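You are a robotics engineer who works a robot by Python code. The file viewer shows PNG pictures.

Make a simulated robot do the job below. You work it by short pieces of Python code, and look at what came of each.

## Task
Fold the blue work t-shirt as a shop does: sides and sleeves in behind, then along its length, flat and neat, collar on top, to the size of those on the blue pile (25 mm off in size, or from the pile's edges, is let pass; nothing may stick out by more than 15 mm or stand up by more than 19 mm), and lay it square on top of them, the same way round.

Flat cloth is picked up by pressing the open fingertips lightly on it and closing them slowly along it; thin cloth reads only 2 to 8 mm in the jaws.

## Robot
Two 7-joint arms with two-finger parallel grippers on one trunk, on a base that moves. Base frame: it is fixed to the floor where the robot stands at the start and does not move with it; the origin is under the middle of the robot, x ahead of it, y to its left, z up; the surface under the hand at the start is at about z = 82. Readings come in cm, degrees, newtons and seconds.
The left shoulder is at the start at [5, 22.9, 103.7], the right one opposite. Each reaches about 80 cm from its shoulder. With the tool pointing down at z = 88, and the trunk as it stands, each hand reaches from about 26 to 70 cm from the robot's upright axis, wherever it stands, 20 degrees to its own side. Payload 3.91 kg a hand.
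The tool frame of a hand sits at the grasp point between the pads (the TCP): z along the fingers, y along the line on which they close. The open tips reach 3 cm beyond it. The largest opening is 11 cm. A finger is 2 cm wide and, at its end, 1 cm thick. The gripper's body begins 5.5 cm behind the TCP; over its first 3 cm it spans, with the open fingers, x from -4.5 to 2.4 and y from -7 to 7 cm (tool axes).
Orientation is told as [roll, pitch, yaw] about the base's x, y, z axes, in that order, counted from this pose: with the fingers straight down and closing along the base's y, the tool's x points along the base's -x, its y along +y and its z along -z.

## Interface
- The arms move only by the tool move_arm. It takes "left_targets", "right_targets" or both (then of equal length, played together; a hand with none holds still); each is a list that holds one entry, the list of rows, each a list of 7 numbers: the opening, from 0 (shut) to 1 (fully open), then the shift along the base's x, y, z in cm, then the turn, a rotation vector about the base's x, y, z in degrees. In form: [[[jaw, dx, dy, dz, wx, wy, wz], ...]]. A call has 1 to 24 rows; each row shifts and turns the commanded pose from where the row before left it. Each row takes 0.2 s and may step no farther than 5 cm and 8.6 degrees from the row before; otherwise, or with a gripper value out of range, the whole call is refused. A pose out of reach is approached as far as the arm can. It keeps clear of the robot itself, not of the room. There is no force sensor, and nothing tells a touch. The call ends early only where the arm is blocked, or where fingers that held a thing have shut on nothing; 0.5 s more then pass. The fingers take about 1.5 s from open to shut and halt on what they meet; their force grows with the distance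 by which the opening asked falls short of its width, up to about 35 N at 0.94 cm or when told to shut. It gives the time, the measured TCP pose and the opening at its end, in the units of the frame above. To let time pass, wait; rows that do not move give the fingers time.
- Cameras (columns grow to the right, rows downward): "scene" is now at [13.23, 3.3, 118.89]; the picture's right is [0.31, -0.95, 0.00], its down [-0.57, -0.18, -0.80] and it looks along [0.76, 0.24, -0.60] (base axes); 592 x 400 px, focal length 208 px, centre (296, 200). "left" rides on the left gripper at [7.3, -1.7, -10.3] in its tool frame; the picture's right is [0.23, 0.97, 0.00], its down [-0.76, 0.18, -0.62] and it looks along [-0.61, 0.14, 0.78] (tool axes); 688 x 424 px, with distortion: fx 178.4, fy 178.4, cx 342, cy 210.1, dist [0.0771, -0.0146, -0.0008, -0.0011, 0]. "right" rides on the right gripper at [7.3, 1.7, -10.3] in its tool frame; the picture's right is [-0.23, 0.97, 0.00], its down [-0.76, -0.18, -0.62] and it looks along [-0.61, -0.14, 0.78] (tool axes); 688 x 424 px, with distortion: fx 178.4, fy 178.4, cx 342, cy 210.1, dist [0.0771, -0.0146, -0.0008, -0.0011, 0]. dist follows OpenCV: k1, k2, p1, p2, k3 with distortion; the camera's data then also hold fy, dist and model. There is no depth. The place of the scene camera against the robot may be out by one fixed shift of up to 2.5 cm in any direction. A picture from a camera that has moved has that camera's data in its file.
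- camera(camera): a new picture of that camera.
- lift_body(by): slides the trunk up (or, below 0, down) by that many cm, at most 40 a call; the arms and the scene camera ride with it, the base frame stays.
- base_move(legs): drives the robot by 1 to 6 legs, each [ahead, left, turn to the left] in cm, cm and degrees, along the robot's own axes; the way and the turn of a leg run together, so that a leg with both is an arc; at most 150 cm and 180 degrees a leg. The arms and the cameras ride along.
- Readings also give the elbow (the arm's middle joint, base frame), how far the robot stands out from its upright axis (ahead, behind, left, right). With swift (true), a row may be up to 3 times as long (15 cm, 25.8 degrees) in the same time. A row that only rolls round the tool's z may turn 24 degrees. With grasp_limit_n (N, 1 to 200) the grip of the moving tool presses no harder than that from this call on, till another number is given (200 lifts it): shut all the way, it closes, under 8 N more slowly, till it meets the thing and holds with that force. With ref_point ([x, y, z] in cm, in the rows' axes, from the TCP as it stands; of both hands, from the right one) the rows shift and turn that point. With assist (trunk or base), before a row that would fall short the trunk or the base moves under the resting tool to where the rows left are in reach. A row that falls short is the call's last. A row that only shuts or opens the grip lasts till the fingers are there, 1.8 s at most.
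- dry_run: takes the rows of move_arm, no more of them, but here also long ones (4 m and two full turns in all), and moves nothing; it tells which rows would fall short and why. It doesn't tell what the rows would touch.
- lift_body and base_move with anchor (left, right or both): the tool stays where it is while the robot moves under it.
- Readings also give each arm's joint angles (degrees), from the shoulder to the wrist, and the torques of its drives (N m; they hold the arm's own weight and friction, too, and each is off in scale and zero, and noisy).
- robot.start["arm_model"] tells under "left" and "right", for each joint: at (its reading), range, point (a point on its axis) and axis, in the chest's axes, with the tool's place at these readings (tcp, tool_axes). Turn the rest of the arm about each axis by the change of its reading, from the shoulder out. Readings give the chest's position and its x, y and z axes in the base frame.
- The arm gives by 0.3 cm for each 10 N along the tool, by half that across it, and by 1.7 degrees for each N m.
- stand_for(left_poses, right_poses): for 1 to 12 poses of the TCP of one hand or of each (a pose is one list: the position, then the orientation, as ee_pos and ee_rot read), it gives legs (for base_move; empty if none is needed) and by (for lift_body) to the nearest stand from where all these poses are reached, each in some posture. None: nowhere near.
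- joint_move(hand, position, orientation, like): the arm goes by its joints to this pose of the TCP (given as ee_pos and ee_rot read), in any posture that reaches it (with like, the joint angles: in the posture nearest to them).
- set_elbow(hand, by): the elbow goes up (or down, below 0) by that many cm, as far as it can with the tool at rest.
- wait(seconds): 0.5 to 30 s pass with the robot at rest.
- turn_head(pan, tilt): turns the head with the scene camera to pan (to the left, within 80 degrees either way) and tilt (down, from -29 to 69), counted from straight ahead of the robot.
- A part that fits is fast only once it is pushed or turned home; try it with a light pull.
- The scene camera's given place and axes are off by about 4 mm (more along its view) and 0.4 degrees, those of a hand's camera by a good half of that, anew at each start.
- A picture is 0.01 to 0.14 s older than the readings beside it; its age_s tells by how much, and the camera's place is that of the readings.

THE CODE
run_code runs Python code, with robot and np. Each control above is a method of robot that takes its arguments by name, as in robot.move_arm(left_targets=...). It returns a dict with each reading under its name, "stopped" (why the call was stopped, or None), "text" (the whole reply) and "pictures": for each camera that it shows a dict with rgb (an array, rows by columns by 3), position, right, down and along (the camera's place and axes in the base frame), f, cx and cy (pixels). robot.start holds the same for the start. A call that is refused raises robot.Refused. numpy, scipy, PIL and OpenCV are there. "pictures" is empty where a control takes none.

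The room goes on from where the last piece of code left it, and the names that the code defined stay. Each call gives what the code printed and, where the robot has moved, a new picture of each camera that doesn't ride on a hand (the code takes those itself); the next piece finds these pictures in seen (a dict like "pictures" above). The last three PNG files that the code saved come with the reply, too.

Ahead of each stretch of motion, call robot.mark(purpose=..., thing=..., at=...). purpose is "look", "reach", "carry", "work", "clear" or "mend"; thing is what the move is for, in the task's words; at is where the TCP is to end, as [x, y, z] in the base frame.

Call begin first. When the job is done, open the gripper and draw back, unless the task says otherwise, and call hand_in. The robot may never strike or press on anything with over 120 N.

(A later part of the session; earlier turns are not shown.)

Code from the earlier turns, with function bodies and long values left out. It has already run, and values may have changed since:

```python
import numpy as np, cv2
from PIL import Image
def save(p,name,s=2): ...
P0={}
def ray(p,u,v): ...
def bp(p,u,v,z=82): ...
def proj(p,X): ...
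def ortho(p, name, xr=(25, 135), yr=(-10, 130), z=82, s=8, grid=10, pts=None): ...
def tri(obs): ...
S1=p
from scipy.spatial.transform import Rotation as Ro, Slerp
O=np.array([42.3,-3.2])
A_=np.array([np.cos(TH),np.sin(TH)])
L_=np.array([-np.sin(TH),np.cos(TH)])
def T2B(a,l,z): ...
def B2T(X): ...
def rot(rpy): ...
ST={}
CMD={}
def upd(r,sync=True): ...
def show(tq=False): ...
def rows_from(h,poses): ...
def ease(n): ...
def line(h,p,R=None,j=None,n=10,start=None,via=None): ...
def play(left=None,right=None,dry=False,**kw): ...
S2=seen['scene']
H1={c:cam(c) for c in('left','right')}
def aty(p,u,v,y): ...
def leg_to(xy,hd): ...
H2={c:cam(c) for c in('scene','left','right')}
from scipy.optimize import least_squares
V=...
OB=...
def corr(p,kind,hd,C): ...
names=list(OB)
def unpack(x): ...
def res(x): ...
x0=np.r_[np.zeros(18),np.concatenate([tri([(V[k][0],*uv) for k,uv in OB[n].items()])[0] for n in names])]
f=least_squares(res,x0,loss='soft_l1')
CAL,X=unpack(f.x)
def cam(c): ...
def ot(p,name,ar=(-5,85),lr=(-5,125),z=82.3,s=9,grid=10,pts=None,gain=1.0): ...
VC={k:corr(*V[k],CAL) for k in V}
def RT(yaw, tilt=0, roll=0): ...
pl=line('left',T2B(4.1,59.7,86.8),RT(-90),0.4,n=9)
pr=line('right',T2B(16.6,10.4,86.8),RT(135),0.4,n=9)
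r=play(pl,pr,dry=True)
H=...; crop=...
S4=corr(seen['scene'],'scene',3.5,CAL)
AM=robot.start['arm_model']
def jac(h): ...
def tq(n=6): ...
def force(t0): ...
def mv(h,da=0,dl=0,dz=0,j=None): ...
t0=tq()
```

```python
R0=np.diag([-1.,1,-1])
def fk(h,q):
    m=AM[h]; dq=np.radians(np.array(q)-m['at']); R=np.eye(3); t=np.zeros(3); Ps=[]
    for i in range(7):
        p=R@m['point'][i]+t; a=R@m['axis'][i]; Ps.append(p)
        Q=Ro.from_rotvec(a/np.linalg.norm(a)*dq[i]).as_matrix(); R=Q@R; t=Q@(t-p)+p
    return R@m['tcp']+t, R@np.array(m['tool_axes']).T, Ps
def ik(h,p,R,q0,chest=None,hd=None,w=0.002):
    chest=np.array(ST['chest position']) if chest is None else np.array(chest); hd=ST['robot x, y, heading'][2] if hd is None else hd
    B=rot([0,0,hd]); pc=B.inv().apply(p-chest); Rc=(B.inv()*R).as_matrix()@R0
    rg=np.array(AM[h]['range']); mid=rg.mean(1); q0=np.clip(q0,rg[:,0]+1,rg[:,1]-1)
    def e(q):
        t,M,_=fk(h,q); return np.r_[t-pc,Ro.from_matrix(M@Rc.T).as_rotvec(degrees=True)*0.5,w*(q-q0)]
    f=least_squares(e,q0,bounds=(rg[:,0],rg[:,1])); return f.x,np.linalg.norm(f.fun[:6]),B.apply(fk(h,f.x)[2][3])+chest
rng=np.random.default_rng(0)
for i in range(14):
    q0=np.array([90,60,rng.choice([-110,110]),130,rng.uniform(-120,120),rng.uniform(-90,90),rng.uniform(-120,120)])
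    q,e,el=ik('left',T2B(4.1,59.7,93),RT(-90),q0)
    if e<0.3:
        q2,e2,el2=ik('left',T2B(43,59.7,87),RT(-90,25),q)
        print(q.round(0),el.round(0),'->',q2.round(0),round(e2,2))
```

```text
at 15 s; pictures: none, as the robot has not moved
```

```python
print(fk('left',ST['left_joint angles'])[0], rot([0,0,-3.5]).apply(np.array(ST['left_ee_pos'])-ST['chest position']))
def sols(h,p,R,n=40,**kw):
    rg=np.array(AM[h]['range']); out=[]
    for i in range(n):
        q,e,el=ik(h,p,R,rng.uniform(rg[:,0],rg[:,1]),**kw); out.append((e,q,el))
    return sorted(out,key=lambda o:(round(o[0],0),o[1][0]))
for z in(93,86):
  print(z)
  for e,q,el in sols('left',T2B(4.1,59.7,z),RT(-90),30)[:22]: print(round(e,2),q.round(0),el.round(0))
```

```text
[ 26.63712015  25.95743736 -30.27056337] [ 26.68272202  25.92942239 -30.25      ]
93
0.37 [-66. 105.  54. 144.  84. -78. -22.] [ 29.  82. 119.]
0.38 [-60. 106.  48. 144. -96.  76. 158.] [ 29.  82. 120.]
0.38 [-39. 117.  23. 144. -92.  62. 159.] [ 31.  80. 126.]
0.38 [-37. 121.  20. 144. -91.  59. 159.] [ 31.  79. 128.]
0.38 [-29. 147.   4. 144. -81.  31. 157.] [ 35.  70. 138.]
0.38 [  17.   58.  -18.  144. -108.  115.  150.] [ 26.  79. 100.]
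0.37 [  17.   58.  -18.  144.   72. -115.  -30.] [ 26.  79. 100.]
0.38 [ 50.  75. -58. 144.  80. -94. -25.] [ 27.  82. 110.]
0.38 [ 51.  76. -59. 144.  80. -93. -25.] [ 28.  82. 111.]
0.39 [ 133.   69. -147.  144.  -94.   69.  158.] [ 30.  81. 123.]
3.79 [136. -23. 147. 144. -93. -42. 172.] [ 43.  42. 135.]
3.79 [136. -23. 147. 144. -93. -42. 172.] [ 43.  42. 135.]
3.79 [136. -23. 147. 144. -93. -42. 172.] [ 43.  42. 135.]
3.79 [137. -23. 147. 144.  85.  42.  -6.] [ 43.  42. 136.]
3.79 [137. -23. 147. 144.  85.  42.  -6.] [ 43.  42. 136.]
4.98 [ -41.  147.    8.  144. -111.   32. -172.] [ 39.  70. 134.]
4.55 [ 139.  -23.  147.  140. -108.  -43. -172.] [ 42.  42. 136.]
9.69 [ 164.   27.  147.  144.  164.  -11. -114.] [ 30.  68. 141.]
9.69 [ 164.   27.  147.  144.  164.  -11. -114.] [ 30.  68. 141.]
9.8 [170.  38. 147. 144. 120. -17. -73.] [ 26.  72. 139.]
12.36 [  71.  -23.   83.  144.  -80. -115.  151.] [ 50.  44. 107.]
12.37 [ 71. -23.  83. 144. 100. 115. -29.] [ 50.  44. 107.]
86
0.01 [ -52.  129.   16.  141. -109.   46.  172.] [ 37.  77. 126.]
0.0 [-49. 141.   9. 141.  69. -34.  -1.] [ 40.  73. 130.]
0.0 [-48. 147.   6. 141.  68. -28.   3.] [ 41.  70. 132.]
0.0 [  -2.   45.  -12.  141.   49. -115.  -45.] [21. 74. 94.]
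0.0 [  44.   74.  -69.  141. -115.   84.  155.] [ 27.  82. 109.]
0.0 [  55.   75.  -81.  141. -115.   81.  156.] [ 28.  82. 110.]
0.0 [  83.   74. -111.  141. -113.   75.  160.] [ 30.  82. 114.]
0.0 [ 100.   72. -129.  141. -112.   69.  162.] [ 31.  82. 116.]
0.0 [ 115.   65. -147.  141.   70.  -61.  -15.] [ 33.  81. 120.]
4.19 [ 111.   52. -147.  144. -120.   61. -172.] [ 39.  77. 121.]
4.0 [118. -23. 147. 139. 106.  46. -19.] [ 48.  43. 128.]
4.0 [118. -23. 147. 139. 106.  46. -19.] [ 48.  43. 128.]
3.99 [118. -23. 147. 139. -74. -46. 161.] [ 48.  43. 128.]
4.0 [118. -23. 147. 139. 106.  46. -19.] [ 48.  43. 128.]
4.0 [118. -23. 147. 139. 106.  46. -19.] [ 48.  43. 128.]
3.99 [118. -23. 147. 139. -74. -46. 161.] [ 48.  43. 128.]
3.99 [118. -23. 147. 139. -74. -46. 161.] [ 48.  43. 128.]
3.99 [118. -23. 147. 139. -74. -46. 161.] [ 48.  43. 128.]
4.92 [-11. -23.  14. 141. 157. 115.  58.] [18. 40. 87.]
4.92 [-11. -23.  14. 141. 157. 115.  58.] [18. 40. 87.]
4.92 [-11. -23.  14. 141. 157. 115.  58.] [18. 40. 87.]
4.92 [-11. -23.  14. 141. 157. 115.  58.] [18. 40. 87.]
at 15 s; pictures: none, as the robot has not moved
```

```python
pm=T2B(7,60.5,94)
qa,e,_=ik('left',pm,RT(-90),np.array(ST['left_joint angles'])); print(qa.round(0),e)
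qb,e,_=ik('left',pm,RT(-90),np.array([90,74,-118,141,70,-75,-20.])); print(qb.round(0),e)
print(ik('left',T2B(43,59.7,87),RT(-90,25),qb))
B=rot([0,0,3.5]); zs=[]
for s in np.linspace(0,1,9):
    t,M,_=fk('left',qa+(qb-qa)*s); X=B.apply(t)+ST['chest position']; zs.append(X[2]); print(B2T(X).round(1),M[:,2].round(2))
```

```text
[-39. 118.  26. 139.  92. -64. -26.] 0.000789313475802973
[ 101.   76. -109.  139.   86.  -83.  -27.] 0.0003554791579065938
(array([  85.55579959,   33.71400702, -105.16175727,   63.86155374,
         78.95723593,  -51.57116285,  -52.70736883]), np.float64(0.002011376288964237), array([ 47.11312804,  69.45124101, 113.0724156 ]))
[ 7.  60.5 94. ] [ 0.  0. -1.]
[ 6.7 64.7 94.9] [ 0.03  0.03 -1.  ]
[ 5.9 66.9 94.9] [ 0.04  0.01 -1.  ]
[ 5.4 67.1 94.4] [ 0.04 -0.05 -1.  ]
[ 5.2 65.9 93.7] [ 0.04 -0.11 -0.99]
[ 5.5 63.8 93.2] [ 0.02 -0.15 -0.99]
[ 5.9 61.7 93.1] [ 0.01 -0.16 -0.99]
[ 6.4 60.4 93.4] [-0.   -0.11 -0.99]
[ 7.  60.5 94. ] [ 0.  0. -1.]
at 15 s; pictures: none, as the robot has not moved
```

```python
robot.mark(purpose="mend",thing="left arm posture for the fold",at=list(pm))
play(line('left',pm,RT(-90),n=4))
upd(robot.joint_move(hand='left',position=list(map(float,pm)),orientation=list(map(float,RT(-90).as_euler('xyz',degrees=True))),like=list(map(float,qb))),sync=False); show()
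CMD['left'][0]=np.array(ST['left_ee_pos']); CMD['left'][1]=rot(ST['left_ee_rot'])
robot.mark(purpose="reach",thing="near sleeve tip of the blue work t-shirt",at=list(T2B(4.1,59.9,85.2)))
play(line('left',T2B(4.1,59.9,85.9),RT(-90),n=6)); t0=tq()
play([mv('left',dz=-0.3),mv('left',dz=-0.65)]); show(); print(force(t0))
print(robot.dry_run(left_targets=[rows_from('left',[(T2B(12,59.7,94),RT(-90,0),0),(T2B(25,59.7,100),RT(-90,5),0),(T2B(42.5,59.7,87),RT(-90,22),0),(T2B(47,59.7,92),RT(-90,27),0)])])['text'])
H={c:cam(c) for c in('left','right')}; crop(H['left'],'left.png',s=4); crop(H['right'],'right.png',s=4)
```

```text
left T [ 7.   60.54 94.05] cmd [ 7.  60.5 94. ] rot [0.3, -0.1, -86.7] w 4.39 q [95.1, 76.3, -102.1, 139.4, 85.2, -84.2, -27.0] elb [28.88, 82.42, 116.11] 
right T [16.63 10.43 85.49] cmd [16.6 10.4 85.2] rot [0.0, 0.2, 138.4] w 4.37 q [89.4, 55.2, -111.3, 115.7, 79.7, -70.6, -72.7] elb [44.88, -16.69, 114.8] 
t 21.6 base [17.89, 29.05, 3.5] chest [17.8, 29.11, 115.69] out [45.0, 30.0, 59.0, 54.0] stopped None
left T [ 4.09 59.87 85.46] cmd [ 4.1  59.9  85.25] rot [0.1, 0.1, -86.5] w 4.39 q [83.9, 74.1, -113.2, 140.0, 65.9, -73.2, -20.2] elb [29.7, 82.09, 113.91] 
right T [16.62 10.43 85.49] cmd [16.6 10.4 85.2] rot [-0.1, 0.2, 138.4] w 4.39 q [89.3, 55.2, -111.4, 115.6, 79.6, -70.5, -72.6] elb [44.89, -16.59, 114.79] 
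t 23.9 base [17.89, 29.05, 3.5] chest [17.76, 29.07, 115.78] out [45.0, 30.0, 58.0, 54.0] stopped None
{'left': array([0.4, 0.4, 5.5]), 'right': array([-0.8, -0.8,  1.9])}
every row is in reach
at 24 s; pictures: scene, left.png, right.png
```

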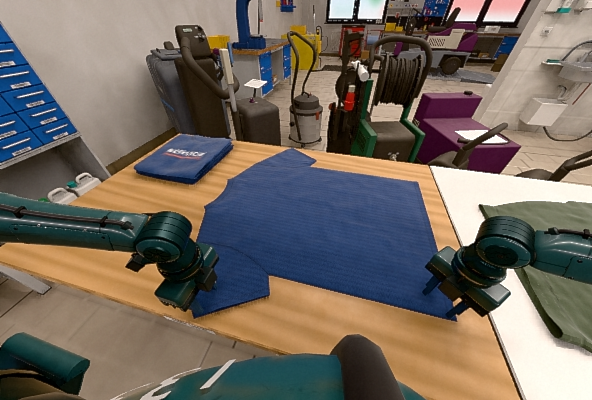

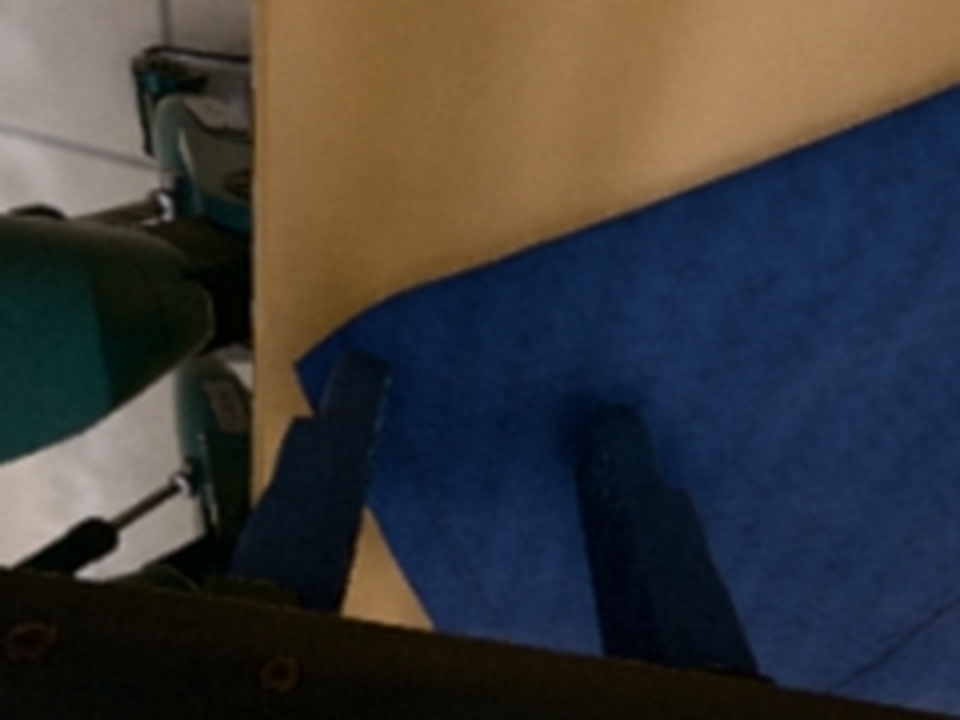

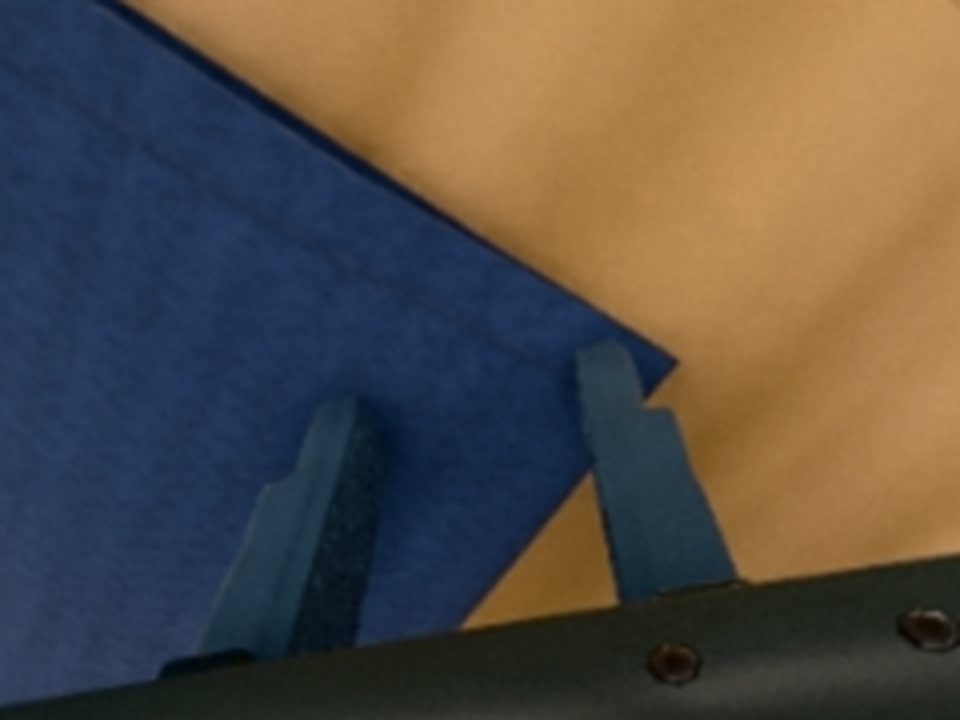

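```python
def pinch(h,da,dl,n=8,dz=0.0):
    j0=CMD[h][2]; return [mv(h,da*(i+1)/n,dl*(i+1)/n,dz*(i+1)/n,j0*(1-(i+1)/n)) for i in range(n)]+[mv(h,da,dl,dz,0)]*2
robot.mark(purpose="reach",thing="near sleeve tip and hem corner of the blue work t-shirt",at=list(T2B(6,59.9,85.3)))
play(pinch('left',1.9,0),pinch('right',1.35,1.35,dz=0.08)); show()
H={c:cam(c) for c in('left','right')}; crop(H['left'],'left.png',s=4); crop(H['right'],'right.png',s=4)
```

```text
left T [ 5.97 59.78 85.48] cmd [ 6.   59.9  85.25] rot [-0.2, 0.2, -86.7] w 0.34 q [84.4, 71.8, -111.8, 136.4, 68.7, -73.3, -22.0] elb [31.01, 81.71, 113.92] 
right T [17.93 11.73 85.49] cmd [17.95 11.75 85.28] rot [0.0, 0.3, 138.4] w 0.31 q [88.9, 51.7, -110.4, 112.7, 80.6, -70.9, -72.2] elb [46.31, -15.28, 114.69] 
t 25.9 base [17.89, 29.04, 3.5] chest [17.75, 29.05, 115.77] out [46.0, 30.0, 58.0, 53.0] stopped None
at 26 s; pictures: scene, left.png, right.png
```

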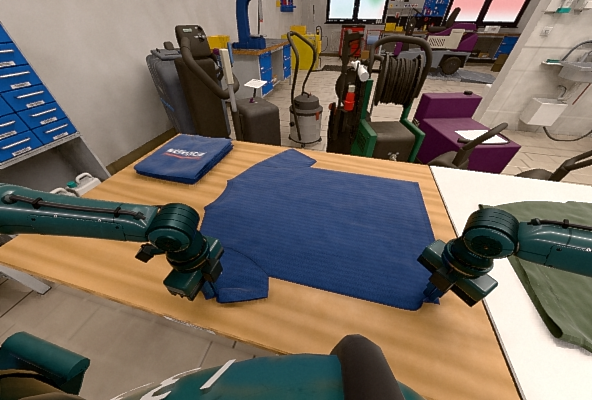

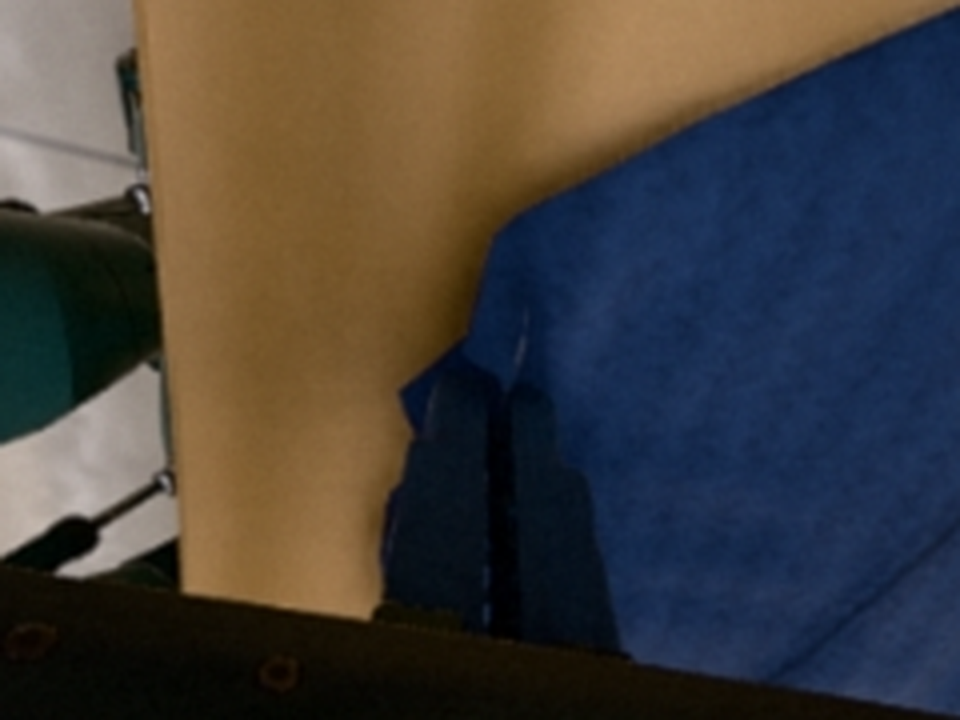

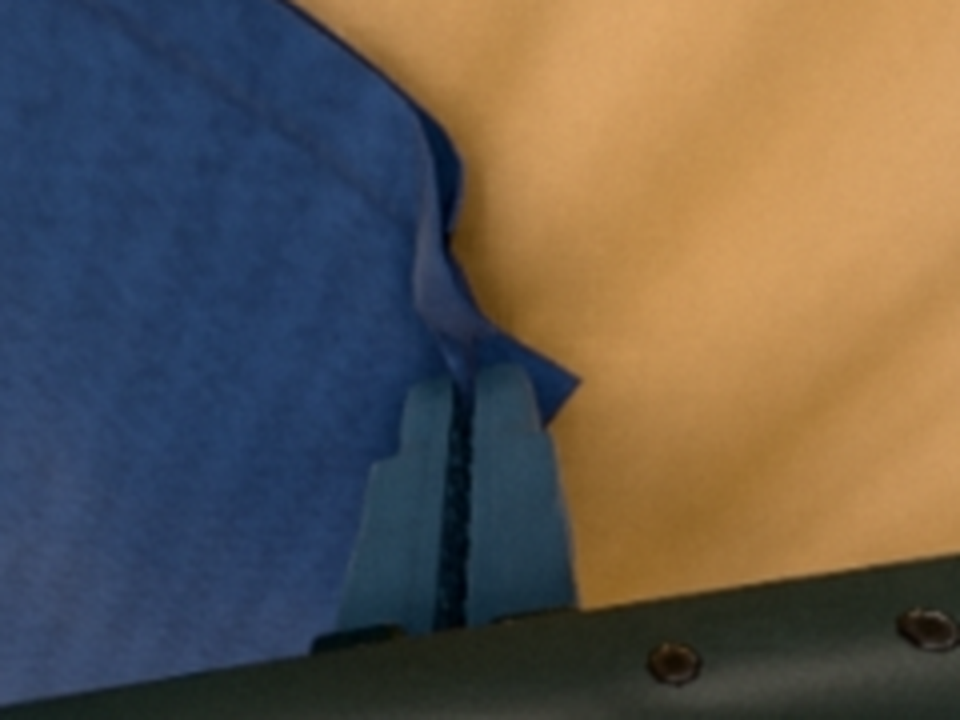

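```python
def tip(a,l,z,R,j=0): return (T2B(a,l,z)-R.apply([0,0,-3.0]),R,j)
def fL(s):
    ph=np.pi*s; return tip(24.85-18.85*np.cos(ph),59.9,82.45+15.3*np.sin(ph)+1.2*s,RT(-90,22*s**2))
def fR(s):
    ph=np.pi*s; return tip(24.85-6.9*np.cos(ph),11.75,82.45+5.8*np.sin(ph)+1.0*s,RT(135-90*s))
robot.mark(purpose="work",thing="fold the near side and sleeve of the blue work t-shirt in",at=list(fL(1)[0]))
ss=0.62*ease(14)
play([fL(s) for s in ss],[fR(s) for s in ss]); show()
H={c:cam(c) for c in('scene','left','right')}; save(H['left'],'left.png'); save(H['right'],'right.png'); crop(H['scene'],'scene.png',(130,100,500,340),4)
```

```text
left T [ 31.43  59.85 100.41] cmd [ 31.35  59.9  100.39] rot [8.1, 0.1, -86.6] w 0.34 q [99.7, 47.0, -97.7, 88.3, 91.3, -83.5, -48.9] elb [42.4, 74.89, 119.19] 
right T [27.34 11.73 91.39] cmd [27.39 11.75 91.46] rot [-0.1, -0.1, 82.8] w 0.29 q [93.3, 43.3, -104.1, 92.5, 91.9, -77.9, -30.6] elb [49.31, -11.8, 116.51] 
t 29.2 base [17.89, 29.05, 3.5] chest [17.83, 29.07, 115.66] out [59.0, 30.0, 51.0, 50.0] stopped None
at 29 s; pictures: scene, left.png, right.png, scene.png
```

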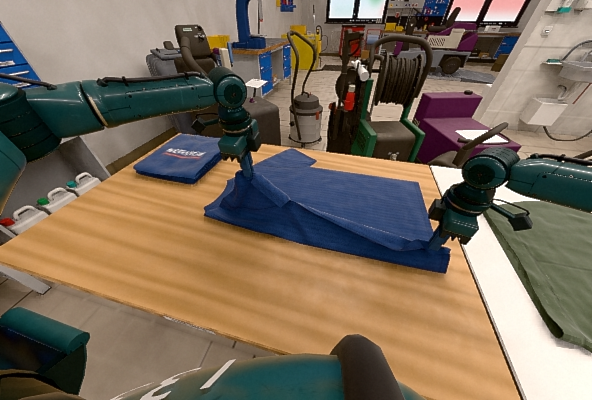

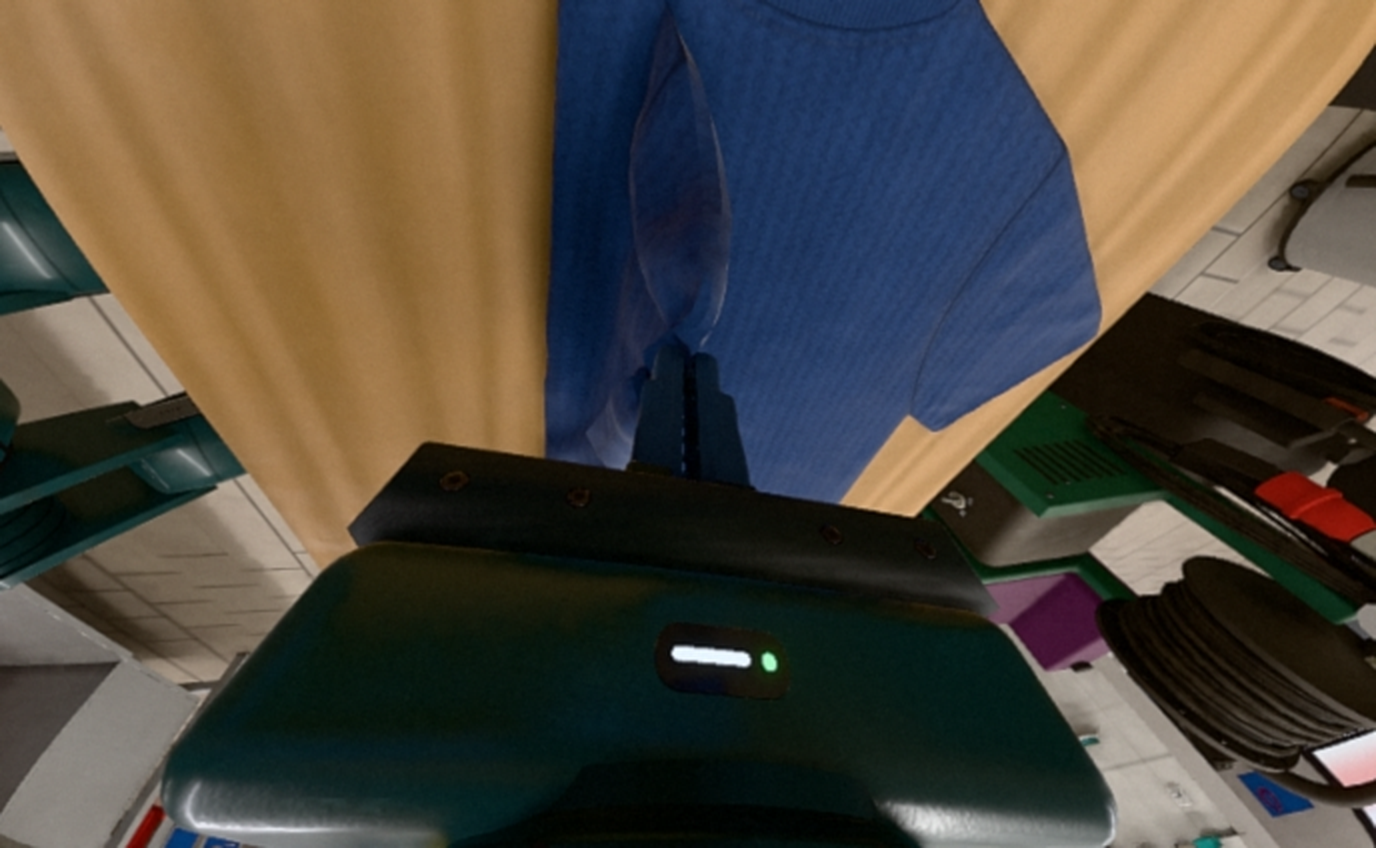

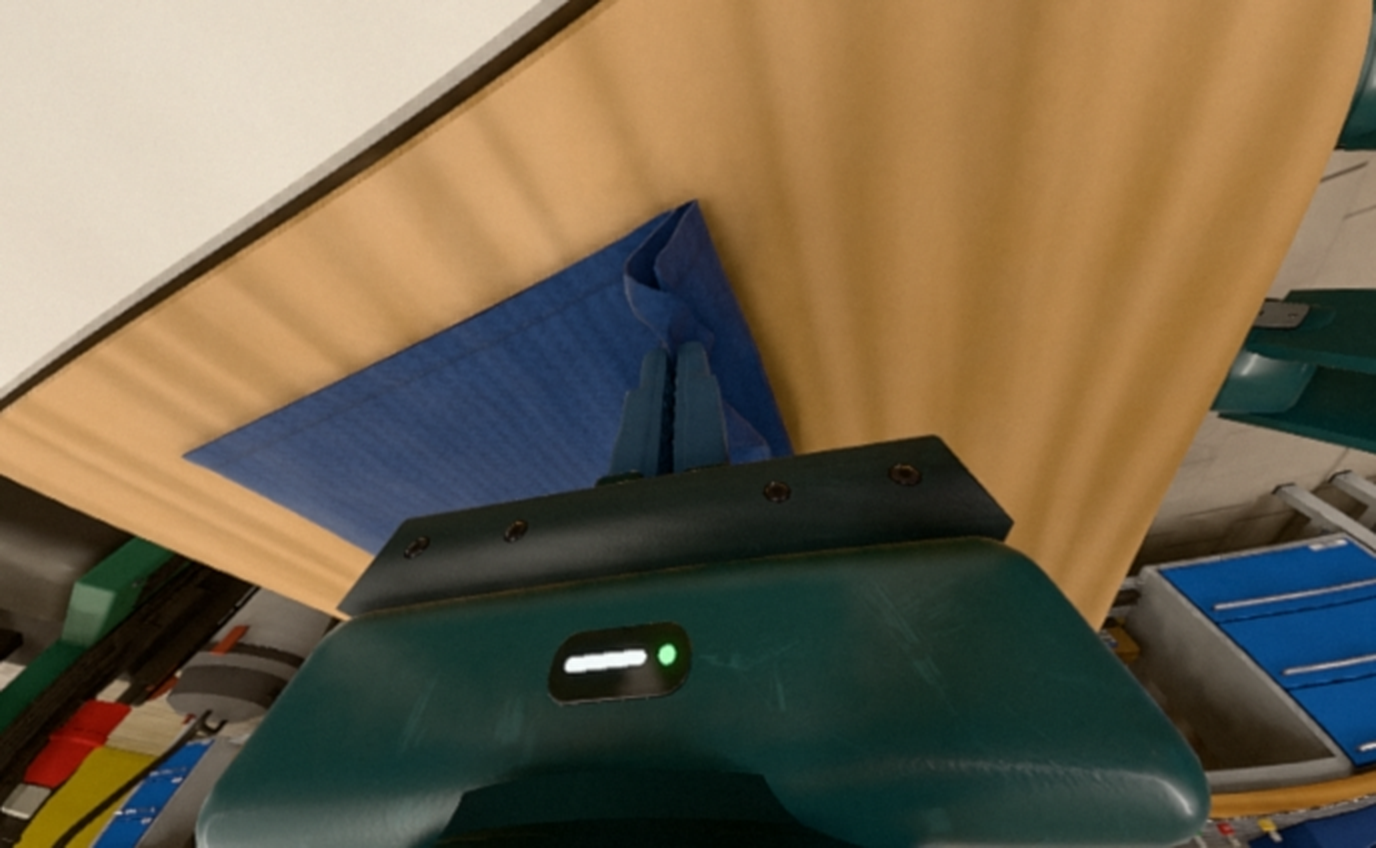

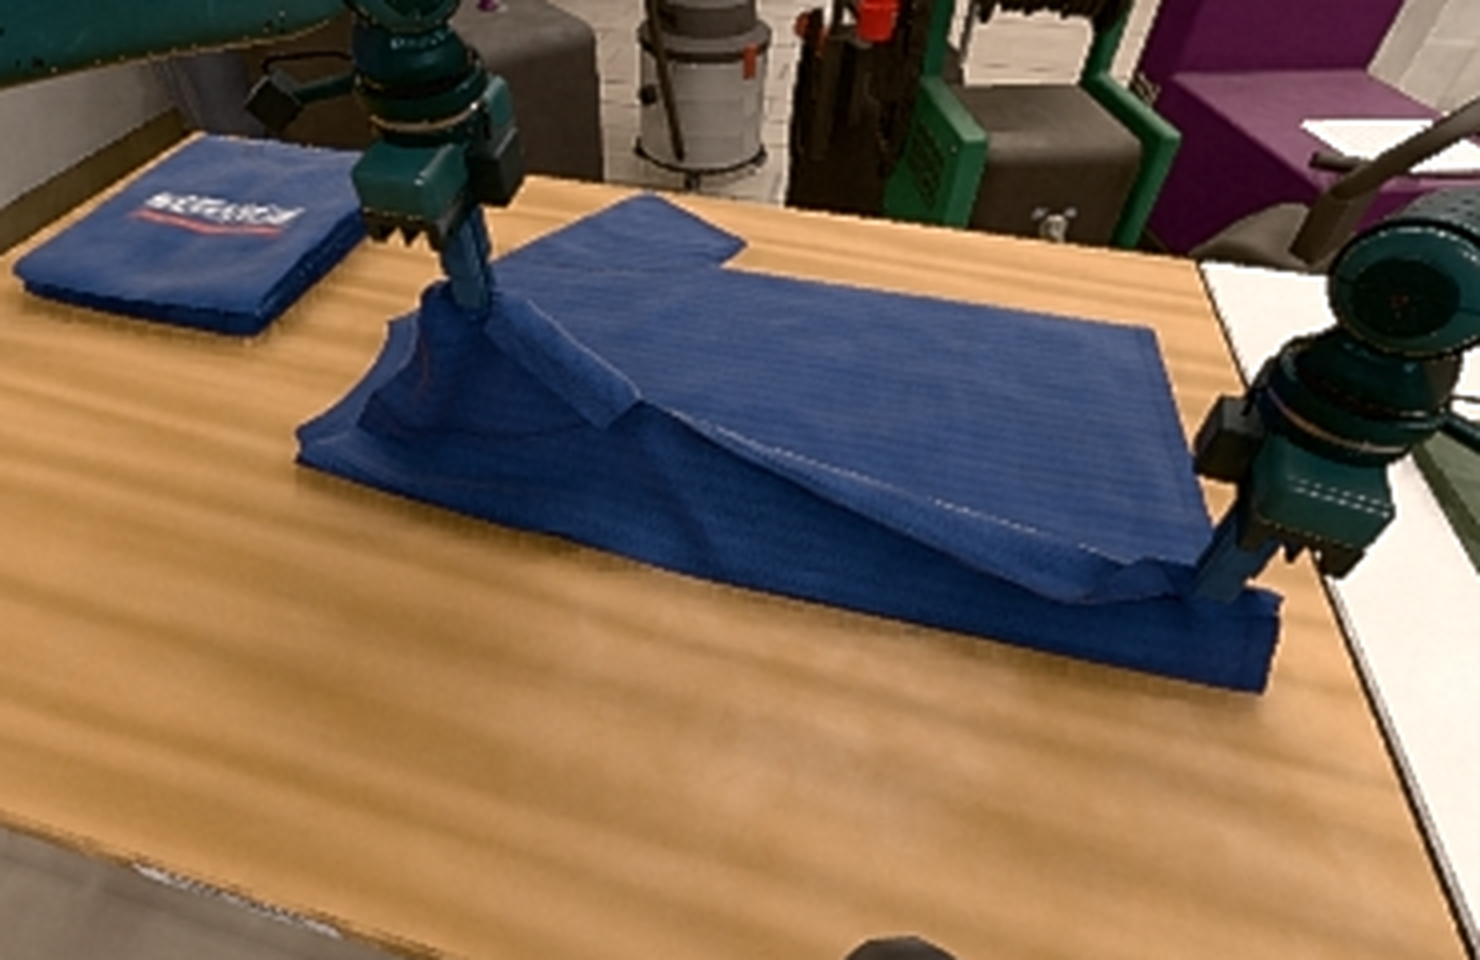

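```python
ss=0.62+0.38*ease(10)
play([fL(s) for s in ss],[fR(s) for s in ss]); show()
def look(ar=(10,85),lr=(-5,90),z=82.6,hands=('left','right'),gain=1.6):
    global H
    H={c:cam(c) for c in('scene','left','right')}
    ot(H['scene'],'a.png',ar=ar,lr=lr,z=z,s=13,grid=5,gain=gain)
    for h in hands: save(H[h],h+'.png')
look()
```

```text
left T [42.65 59.82 86.47] cmd [42.58 59.9  86.43] rot [21.8, 0.1, -86.6] w 0.32 q [83.0, 33.1, -100.5, 61.5, 79.2, -56.0, -56.1] elb [47.31, 69.09, 112.0] 
right T [31.75 11.77 86.46] cmd [31.75 11.75 86.45] rot [0.0, 0.1, 48.3] w 0.29 q [87.9, 35.5, -105.7, 76.7, 92.2, -73.3, -3.7] elb [51.5, -8.3, 114.09] 
t 32.3 base [17.89, 29.05, 3.5] chest [17.82, 29.07, 115.61] out [68.0, 30.0, 45.0, 46.0] stopped None
at 32 s; pictures: scene, a.png, left.png, right.png
```

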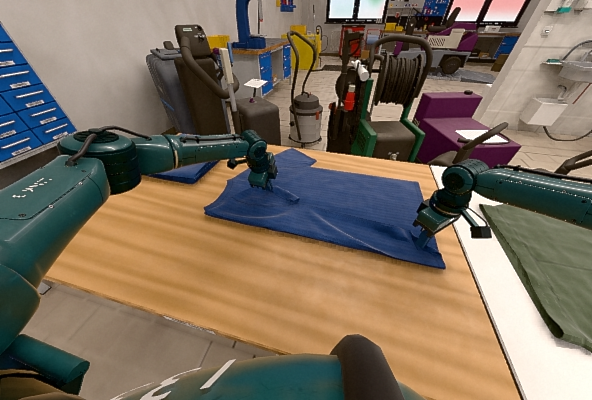

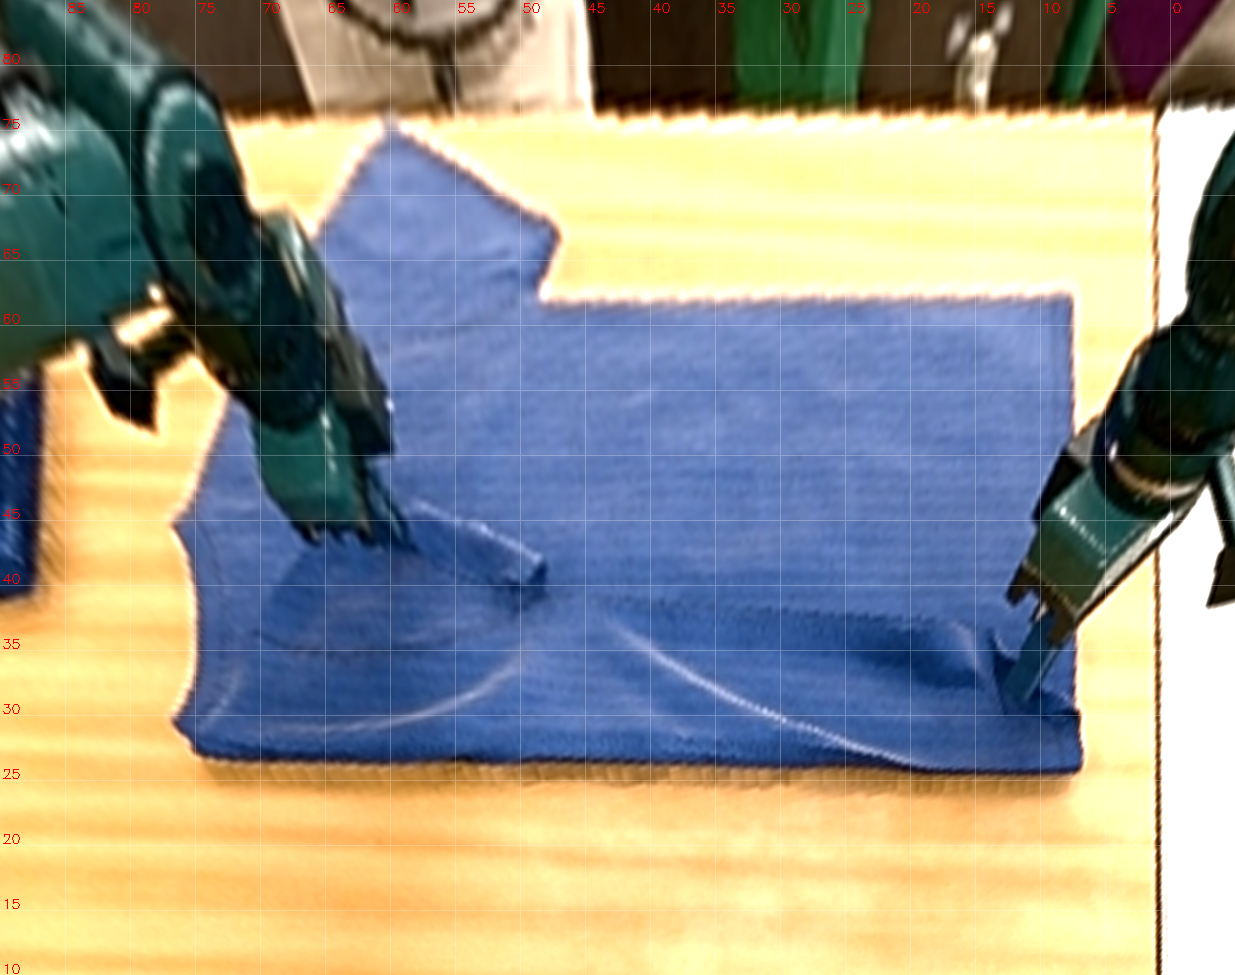

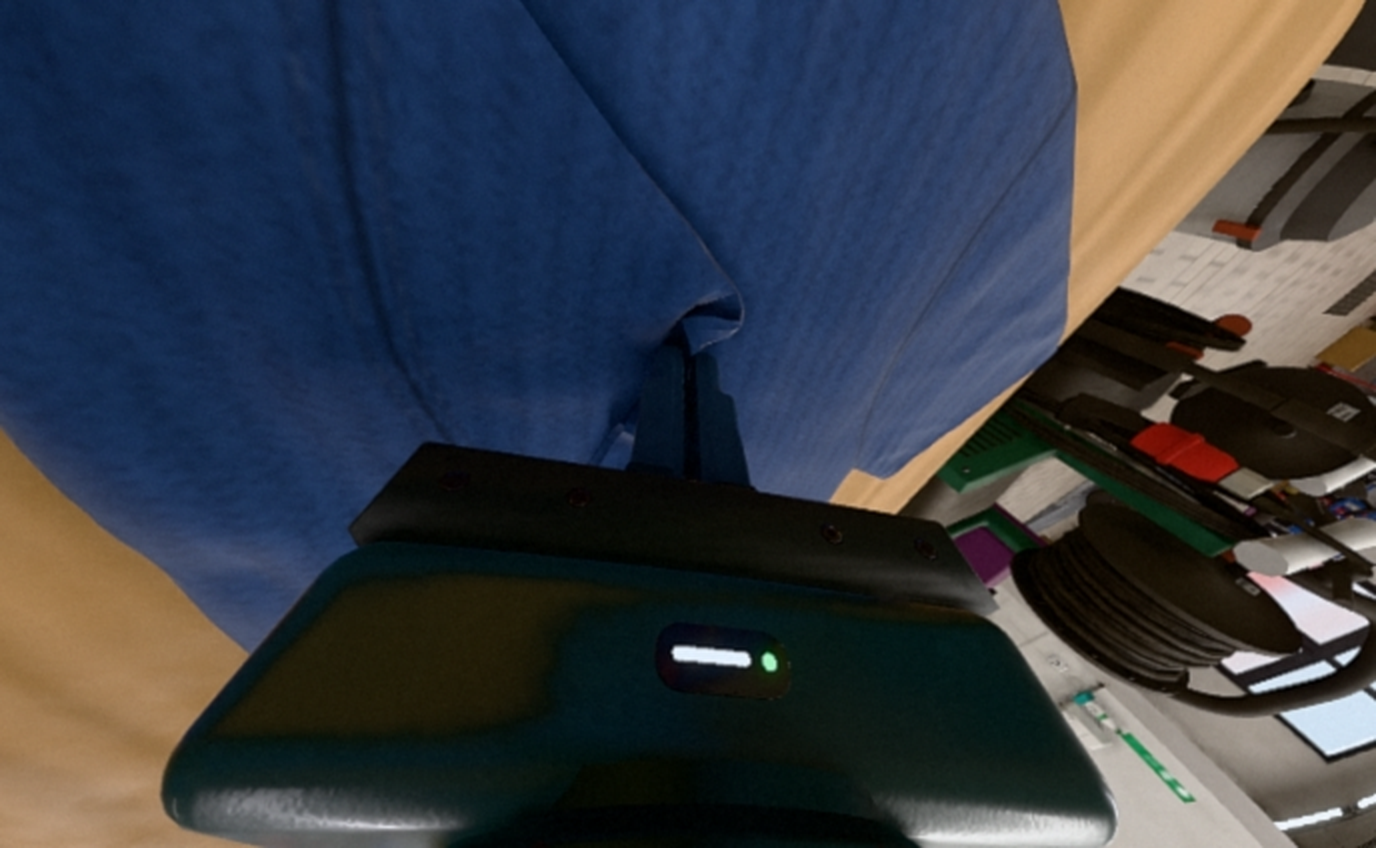

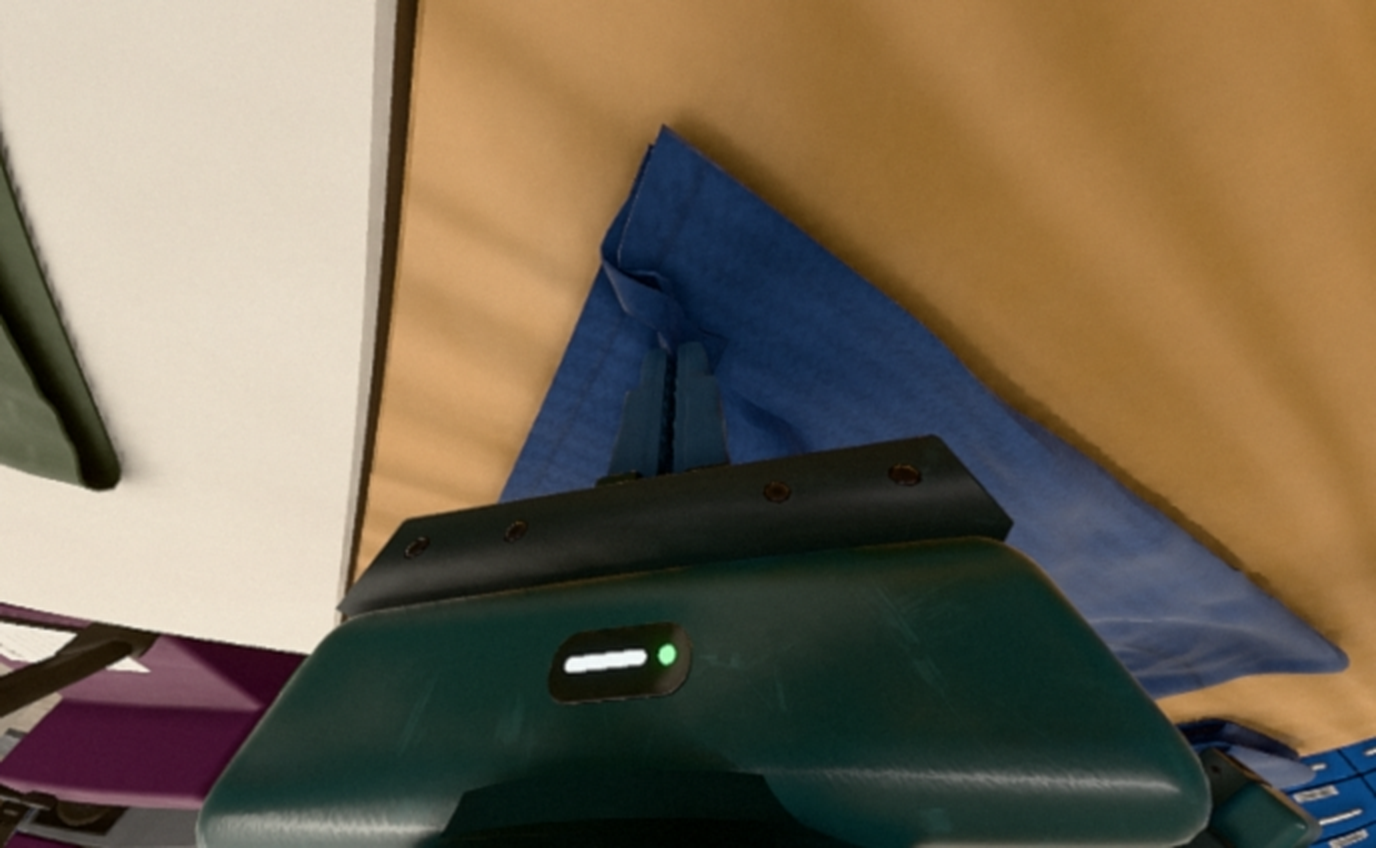

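```python
show()
print([B2T(bp(H['scene'],u,v,82.3)).round(1) for u,v in[(204.5,215.5),(446,273),(300,241)]])
robot.mark(purpose="mend",thing="fold line of the near side of the blue work t-shirt",at=list(T2B(28,59.9,98.5)))
eL=tip(28.5,59.9,96.3,RT(-90,8)); eR=tip(26.6,11.75,87.6,RT(75))
play(line('left',eL[0],eL[1],n=9,via=T2B(39,59.9,97)),line('right',eR[0],eR[1],n=9,via=T2B(30.5,11.75,90.5))); show()
look(hands=(),z=82.3)
```

```text
left T [42.65 59.82 86.47] cmd [42.58 59.9  86.43] rot [21.8, 0.1, -86.6] w 0.32 q [83.0, 33.1, -100.5, 61.5, 79.2, -56.0, -56.1] elb [47.31, 69.09, 112.0] 
right T [31.75 11.77 86.46] cmd [31.75 11.75 86.45] rot [0.0, 0.1, 48.3] w 0.29 q [87.9, 35.5, -105.7, 76.7, 92.2, -73.3, -3.7] elb [51.5, -8.3, 114.09] 
t 32.3 base [17.89, 29.05, 3.5] chest [17.82, 29.07, 115.61] out [68.0, 30.0, 45.0, 46.0] stopped None
[array([26.6, 74.8, 82.3]), array([24.8,  6.9, 82.3]), array([24.9, 43.7, 82.3])]
left T [28.15 59.9  99.27] cmd [28.08 59.9  99.27] rot [8.0, -0.1, -86.5] w 0.34 q [99.8, 51.8, -98.8, 97.5, 90.2, -82.5, -44.3] elb [40.53, 76.6, 118.91] 
right T [26.6  11.7  90.64] cmd [26.6  11.75 90.6 ] rot [-0.1, 0.0, 78.2] w 0.29 q [93.6, 43.9, -105.9, 94.2, 91.6, -76.4, -24.9] elb [49.1, -12.09, 116.61] 
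t 34.6 base [17.89, 29.05, 3.5] chest [17.85, 29.07, 115.65] out [55.0, 30.0, 53.0, 50.0] stopped None
at 35 s; pictures: scene, a.png
```

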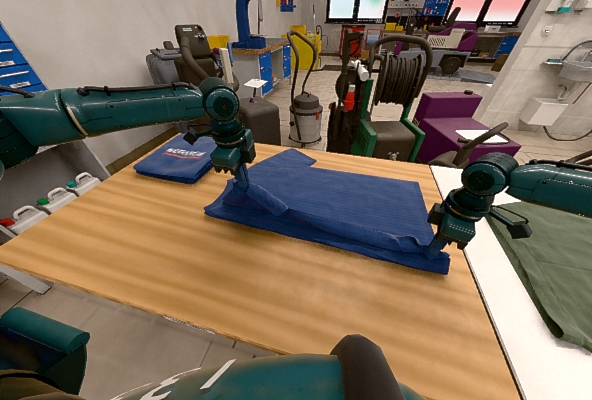

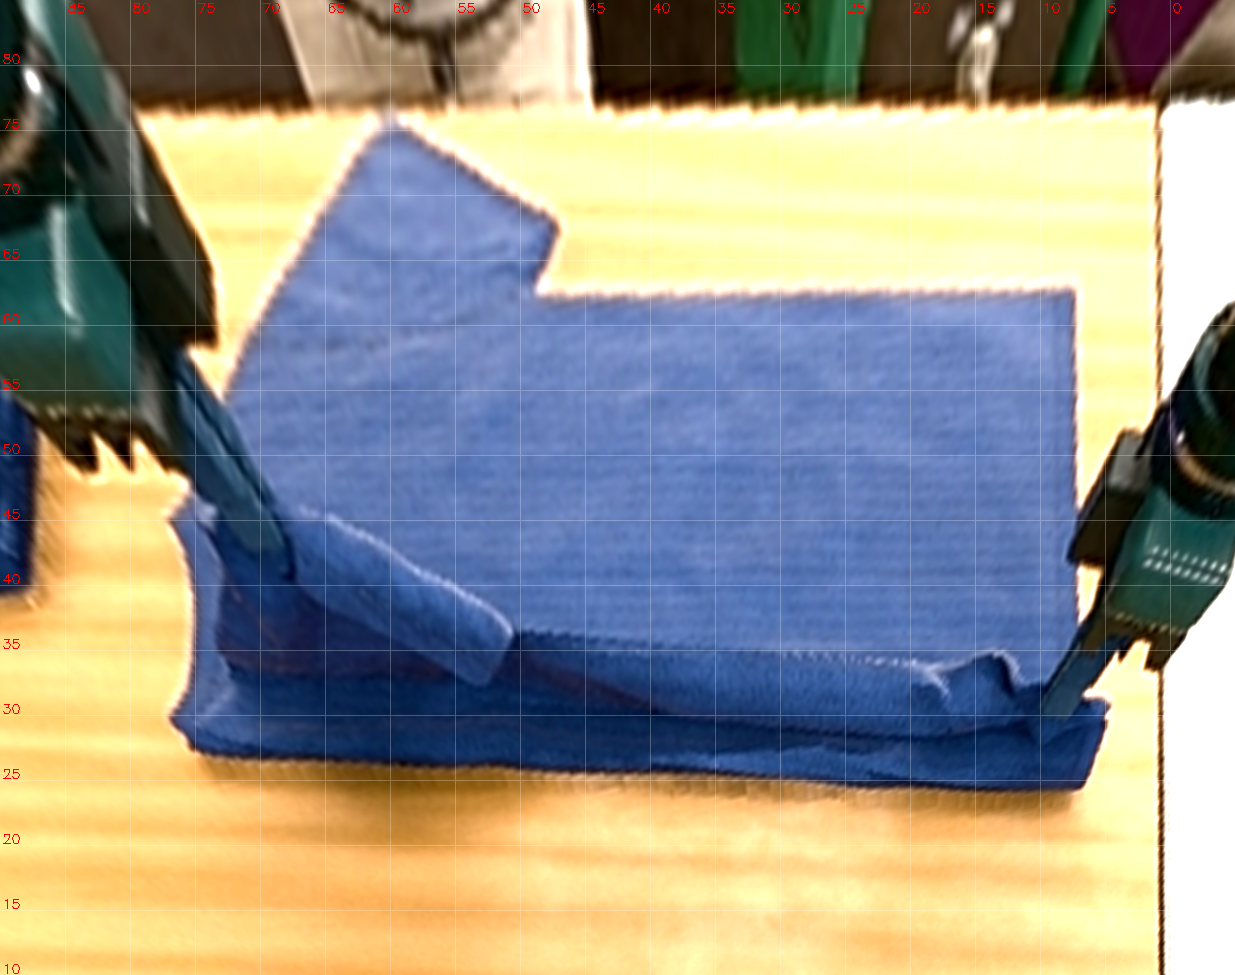

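```python
e1=tip(15.5,60.2,93.3,RT(-90,0)); eR=tip(24.5,11.75,87.6,RT(88))
play(line('left',e1[0],e1[1],n=6,via=T2B(21,60,99.5)),line('right',eR[0],eR[1],n=6))
look(hands=(),z=82.3); show()
```

```text
left T [15.47 60.23 96.22] cmd [15.5 60.2 96.3] rot [-0.3, 0.1, -86.5] w 0.32 q [98.6, 65.0, -100.9, 121.5, 91.7, -85.8, -33.9] elb [34.62, 80.4, 117.5] 
right T [24.51 11.77 90.58] cmd [24.5  11.75 90.6 ] rot [0.2, 0.1, 91.3] w 0.29 q [93.5, 46.3, -105.8, 99.4, 90.4, -76.7, -35.2] elb [48.3, -13.11, 116.49] 
t 37.3 base [17.89, 29.05, 3.5] chest [17.84, 29.08, 115.68] out [53.0, 30.0, 57.0, 51.0] stopped None
at 37 s; pictures: scene, a.png
```

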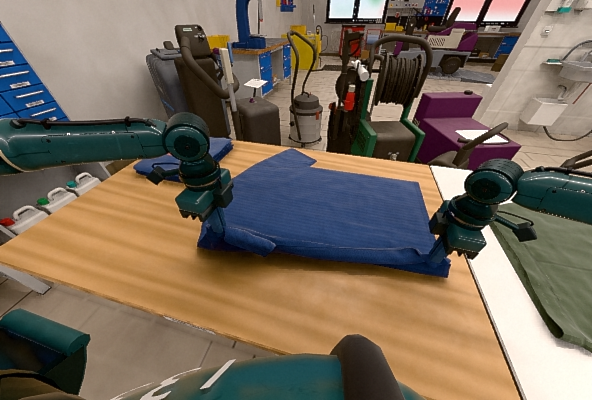

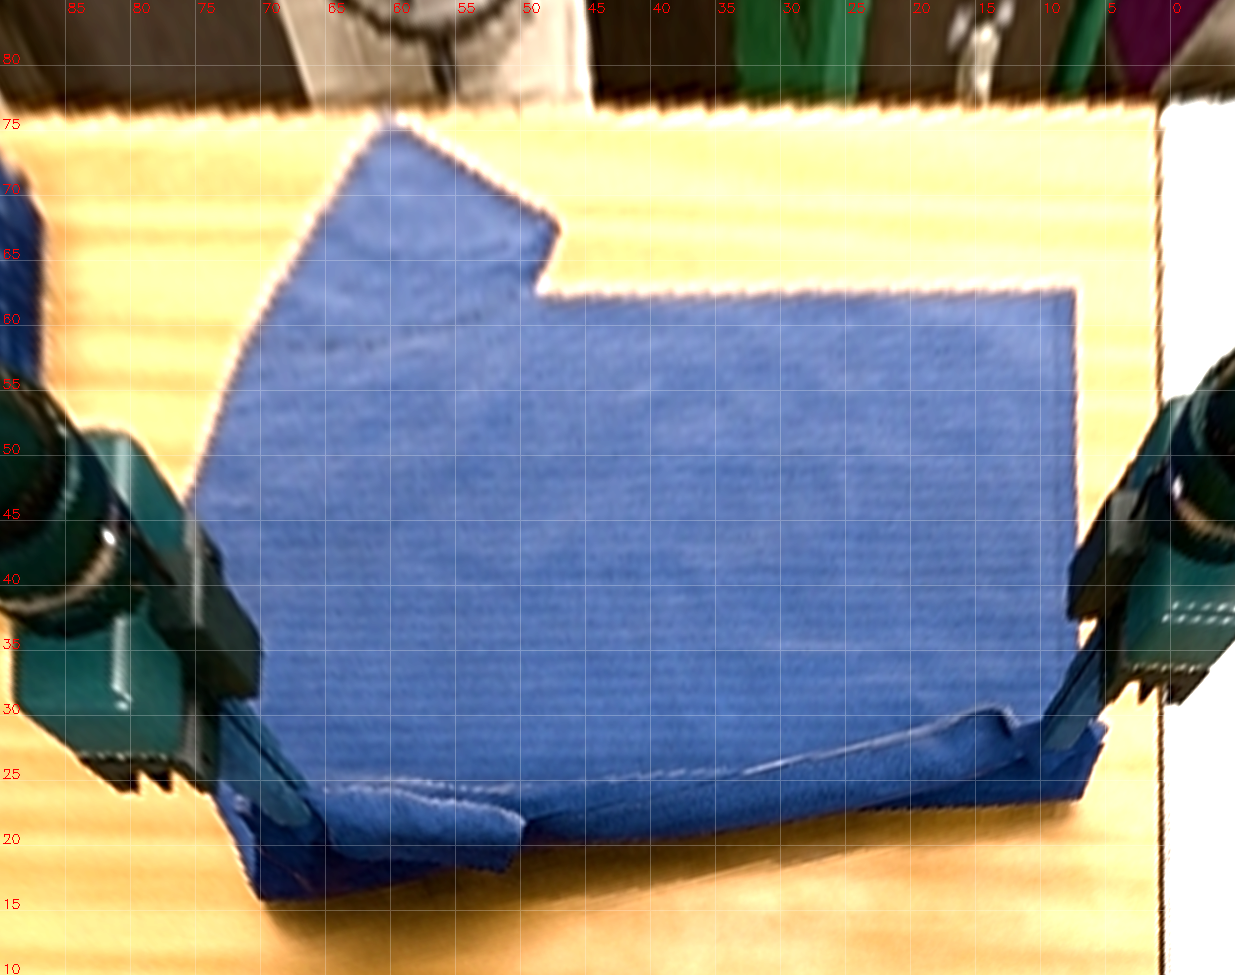

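```python
robot.mark(purpose="work",thing="fold the near side and sleeve of the blue work t-shirt in",at=list(T2B(39.5,60.2,87)))
e1=tip(40,60.2,84.2,RT(-90,12)); eR=tip(30.6,11.75,83.7,RT(48))
play(line('left',e1[0],e1[1],n=16,via=T2B(31,60.2,99)),line('right',eR[0],eR[1],n=16,via=T2B(28.8,11.75,90.8)))
look(z=82.3); show()
```

```text
left T [39.46 60.17 87.09] cmd [39.38 60.2  87.13] rot [11.6, -0.1, -86.4] w 0.34 q [84.0, 34.0, -99.8, 62.3, 85.7, -65.9, -59.3] elb [47.09, 69.51, 112.9] 
right T [30.62 11.78 86.66] cmd [30.6  11.75 86.7 ] rot [0.2, -0.2, 51.4] w 0.29 q [87.4, 37.4, -105.1, 80.4, 90.9, -73.0, -4.9] elb [50.99, -9.18, 114.4] 
t 40.9 base [17.89, 29.05, 3.5] chest [17.85, 29.08, 116.05] out [66.0, 30.0, 45.0, 47.0] stopped None
at 41 s; pictures: scene, a.png, left.png, right.png
```

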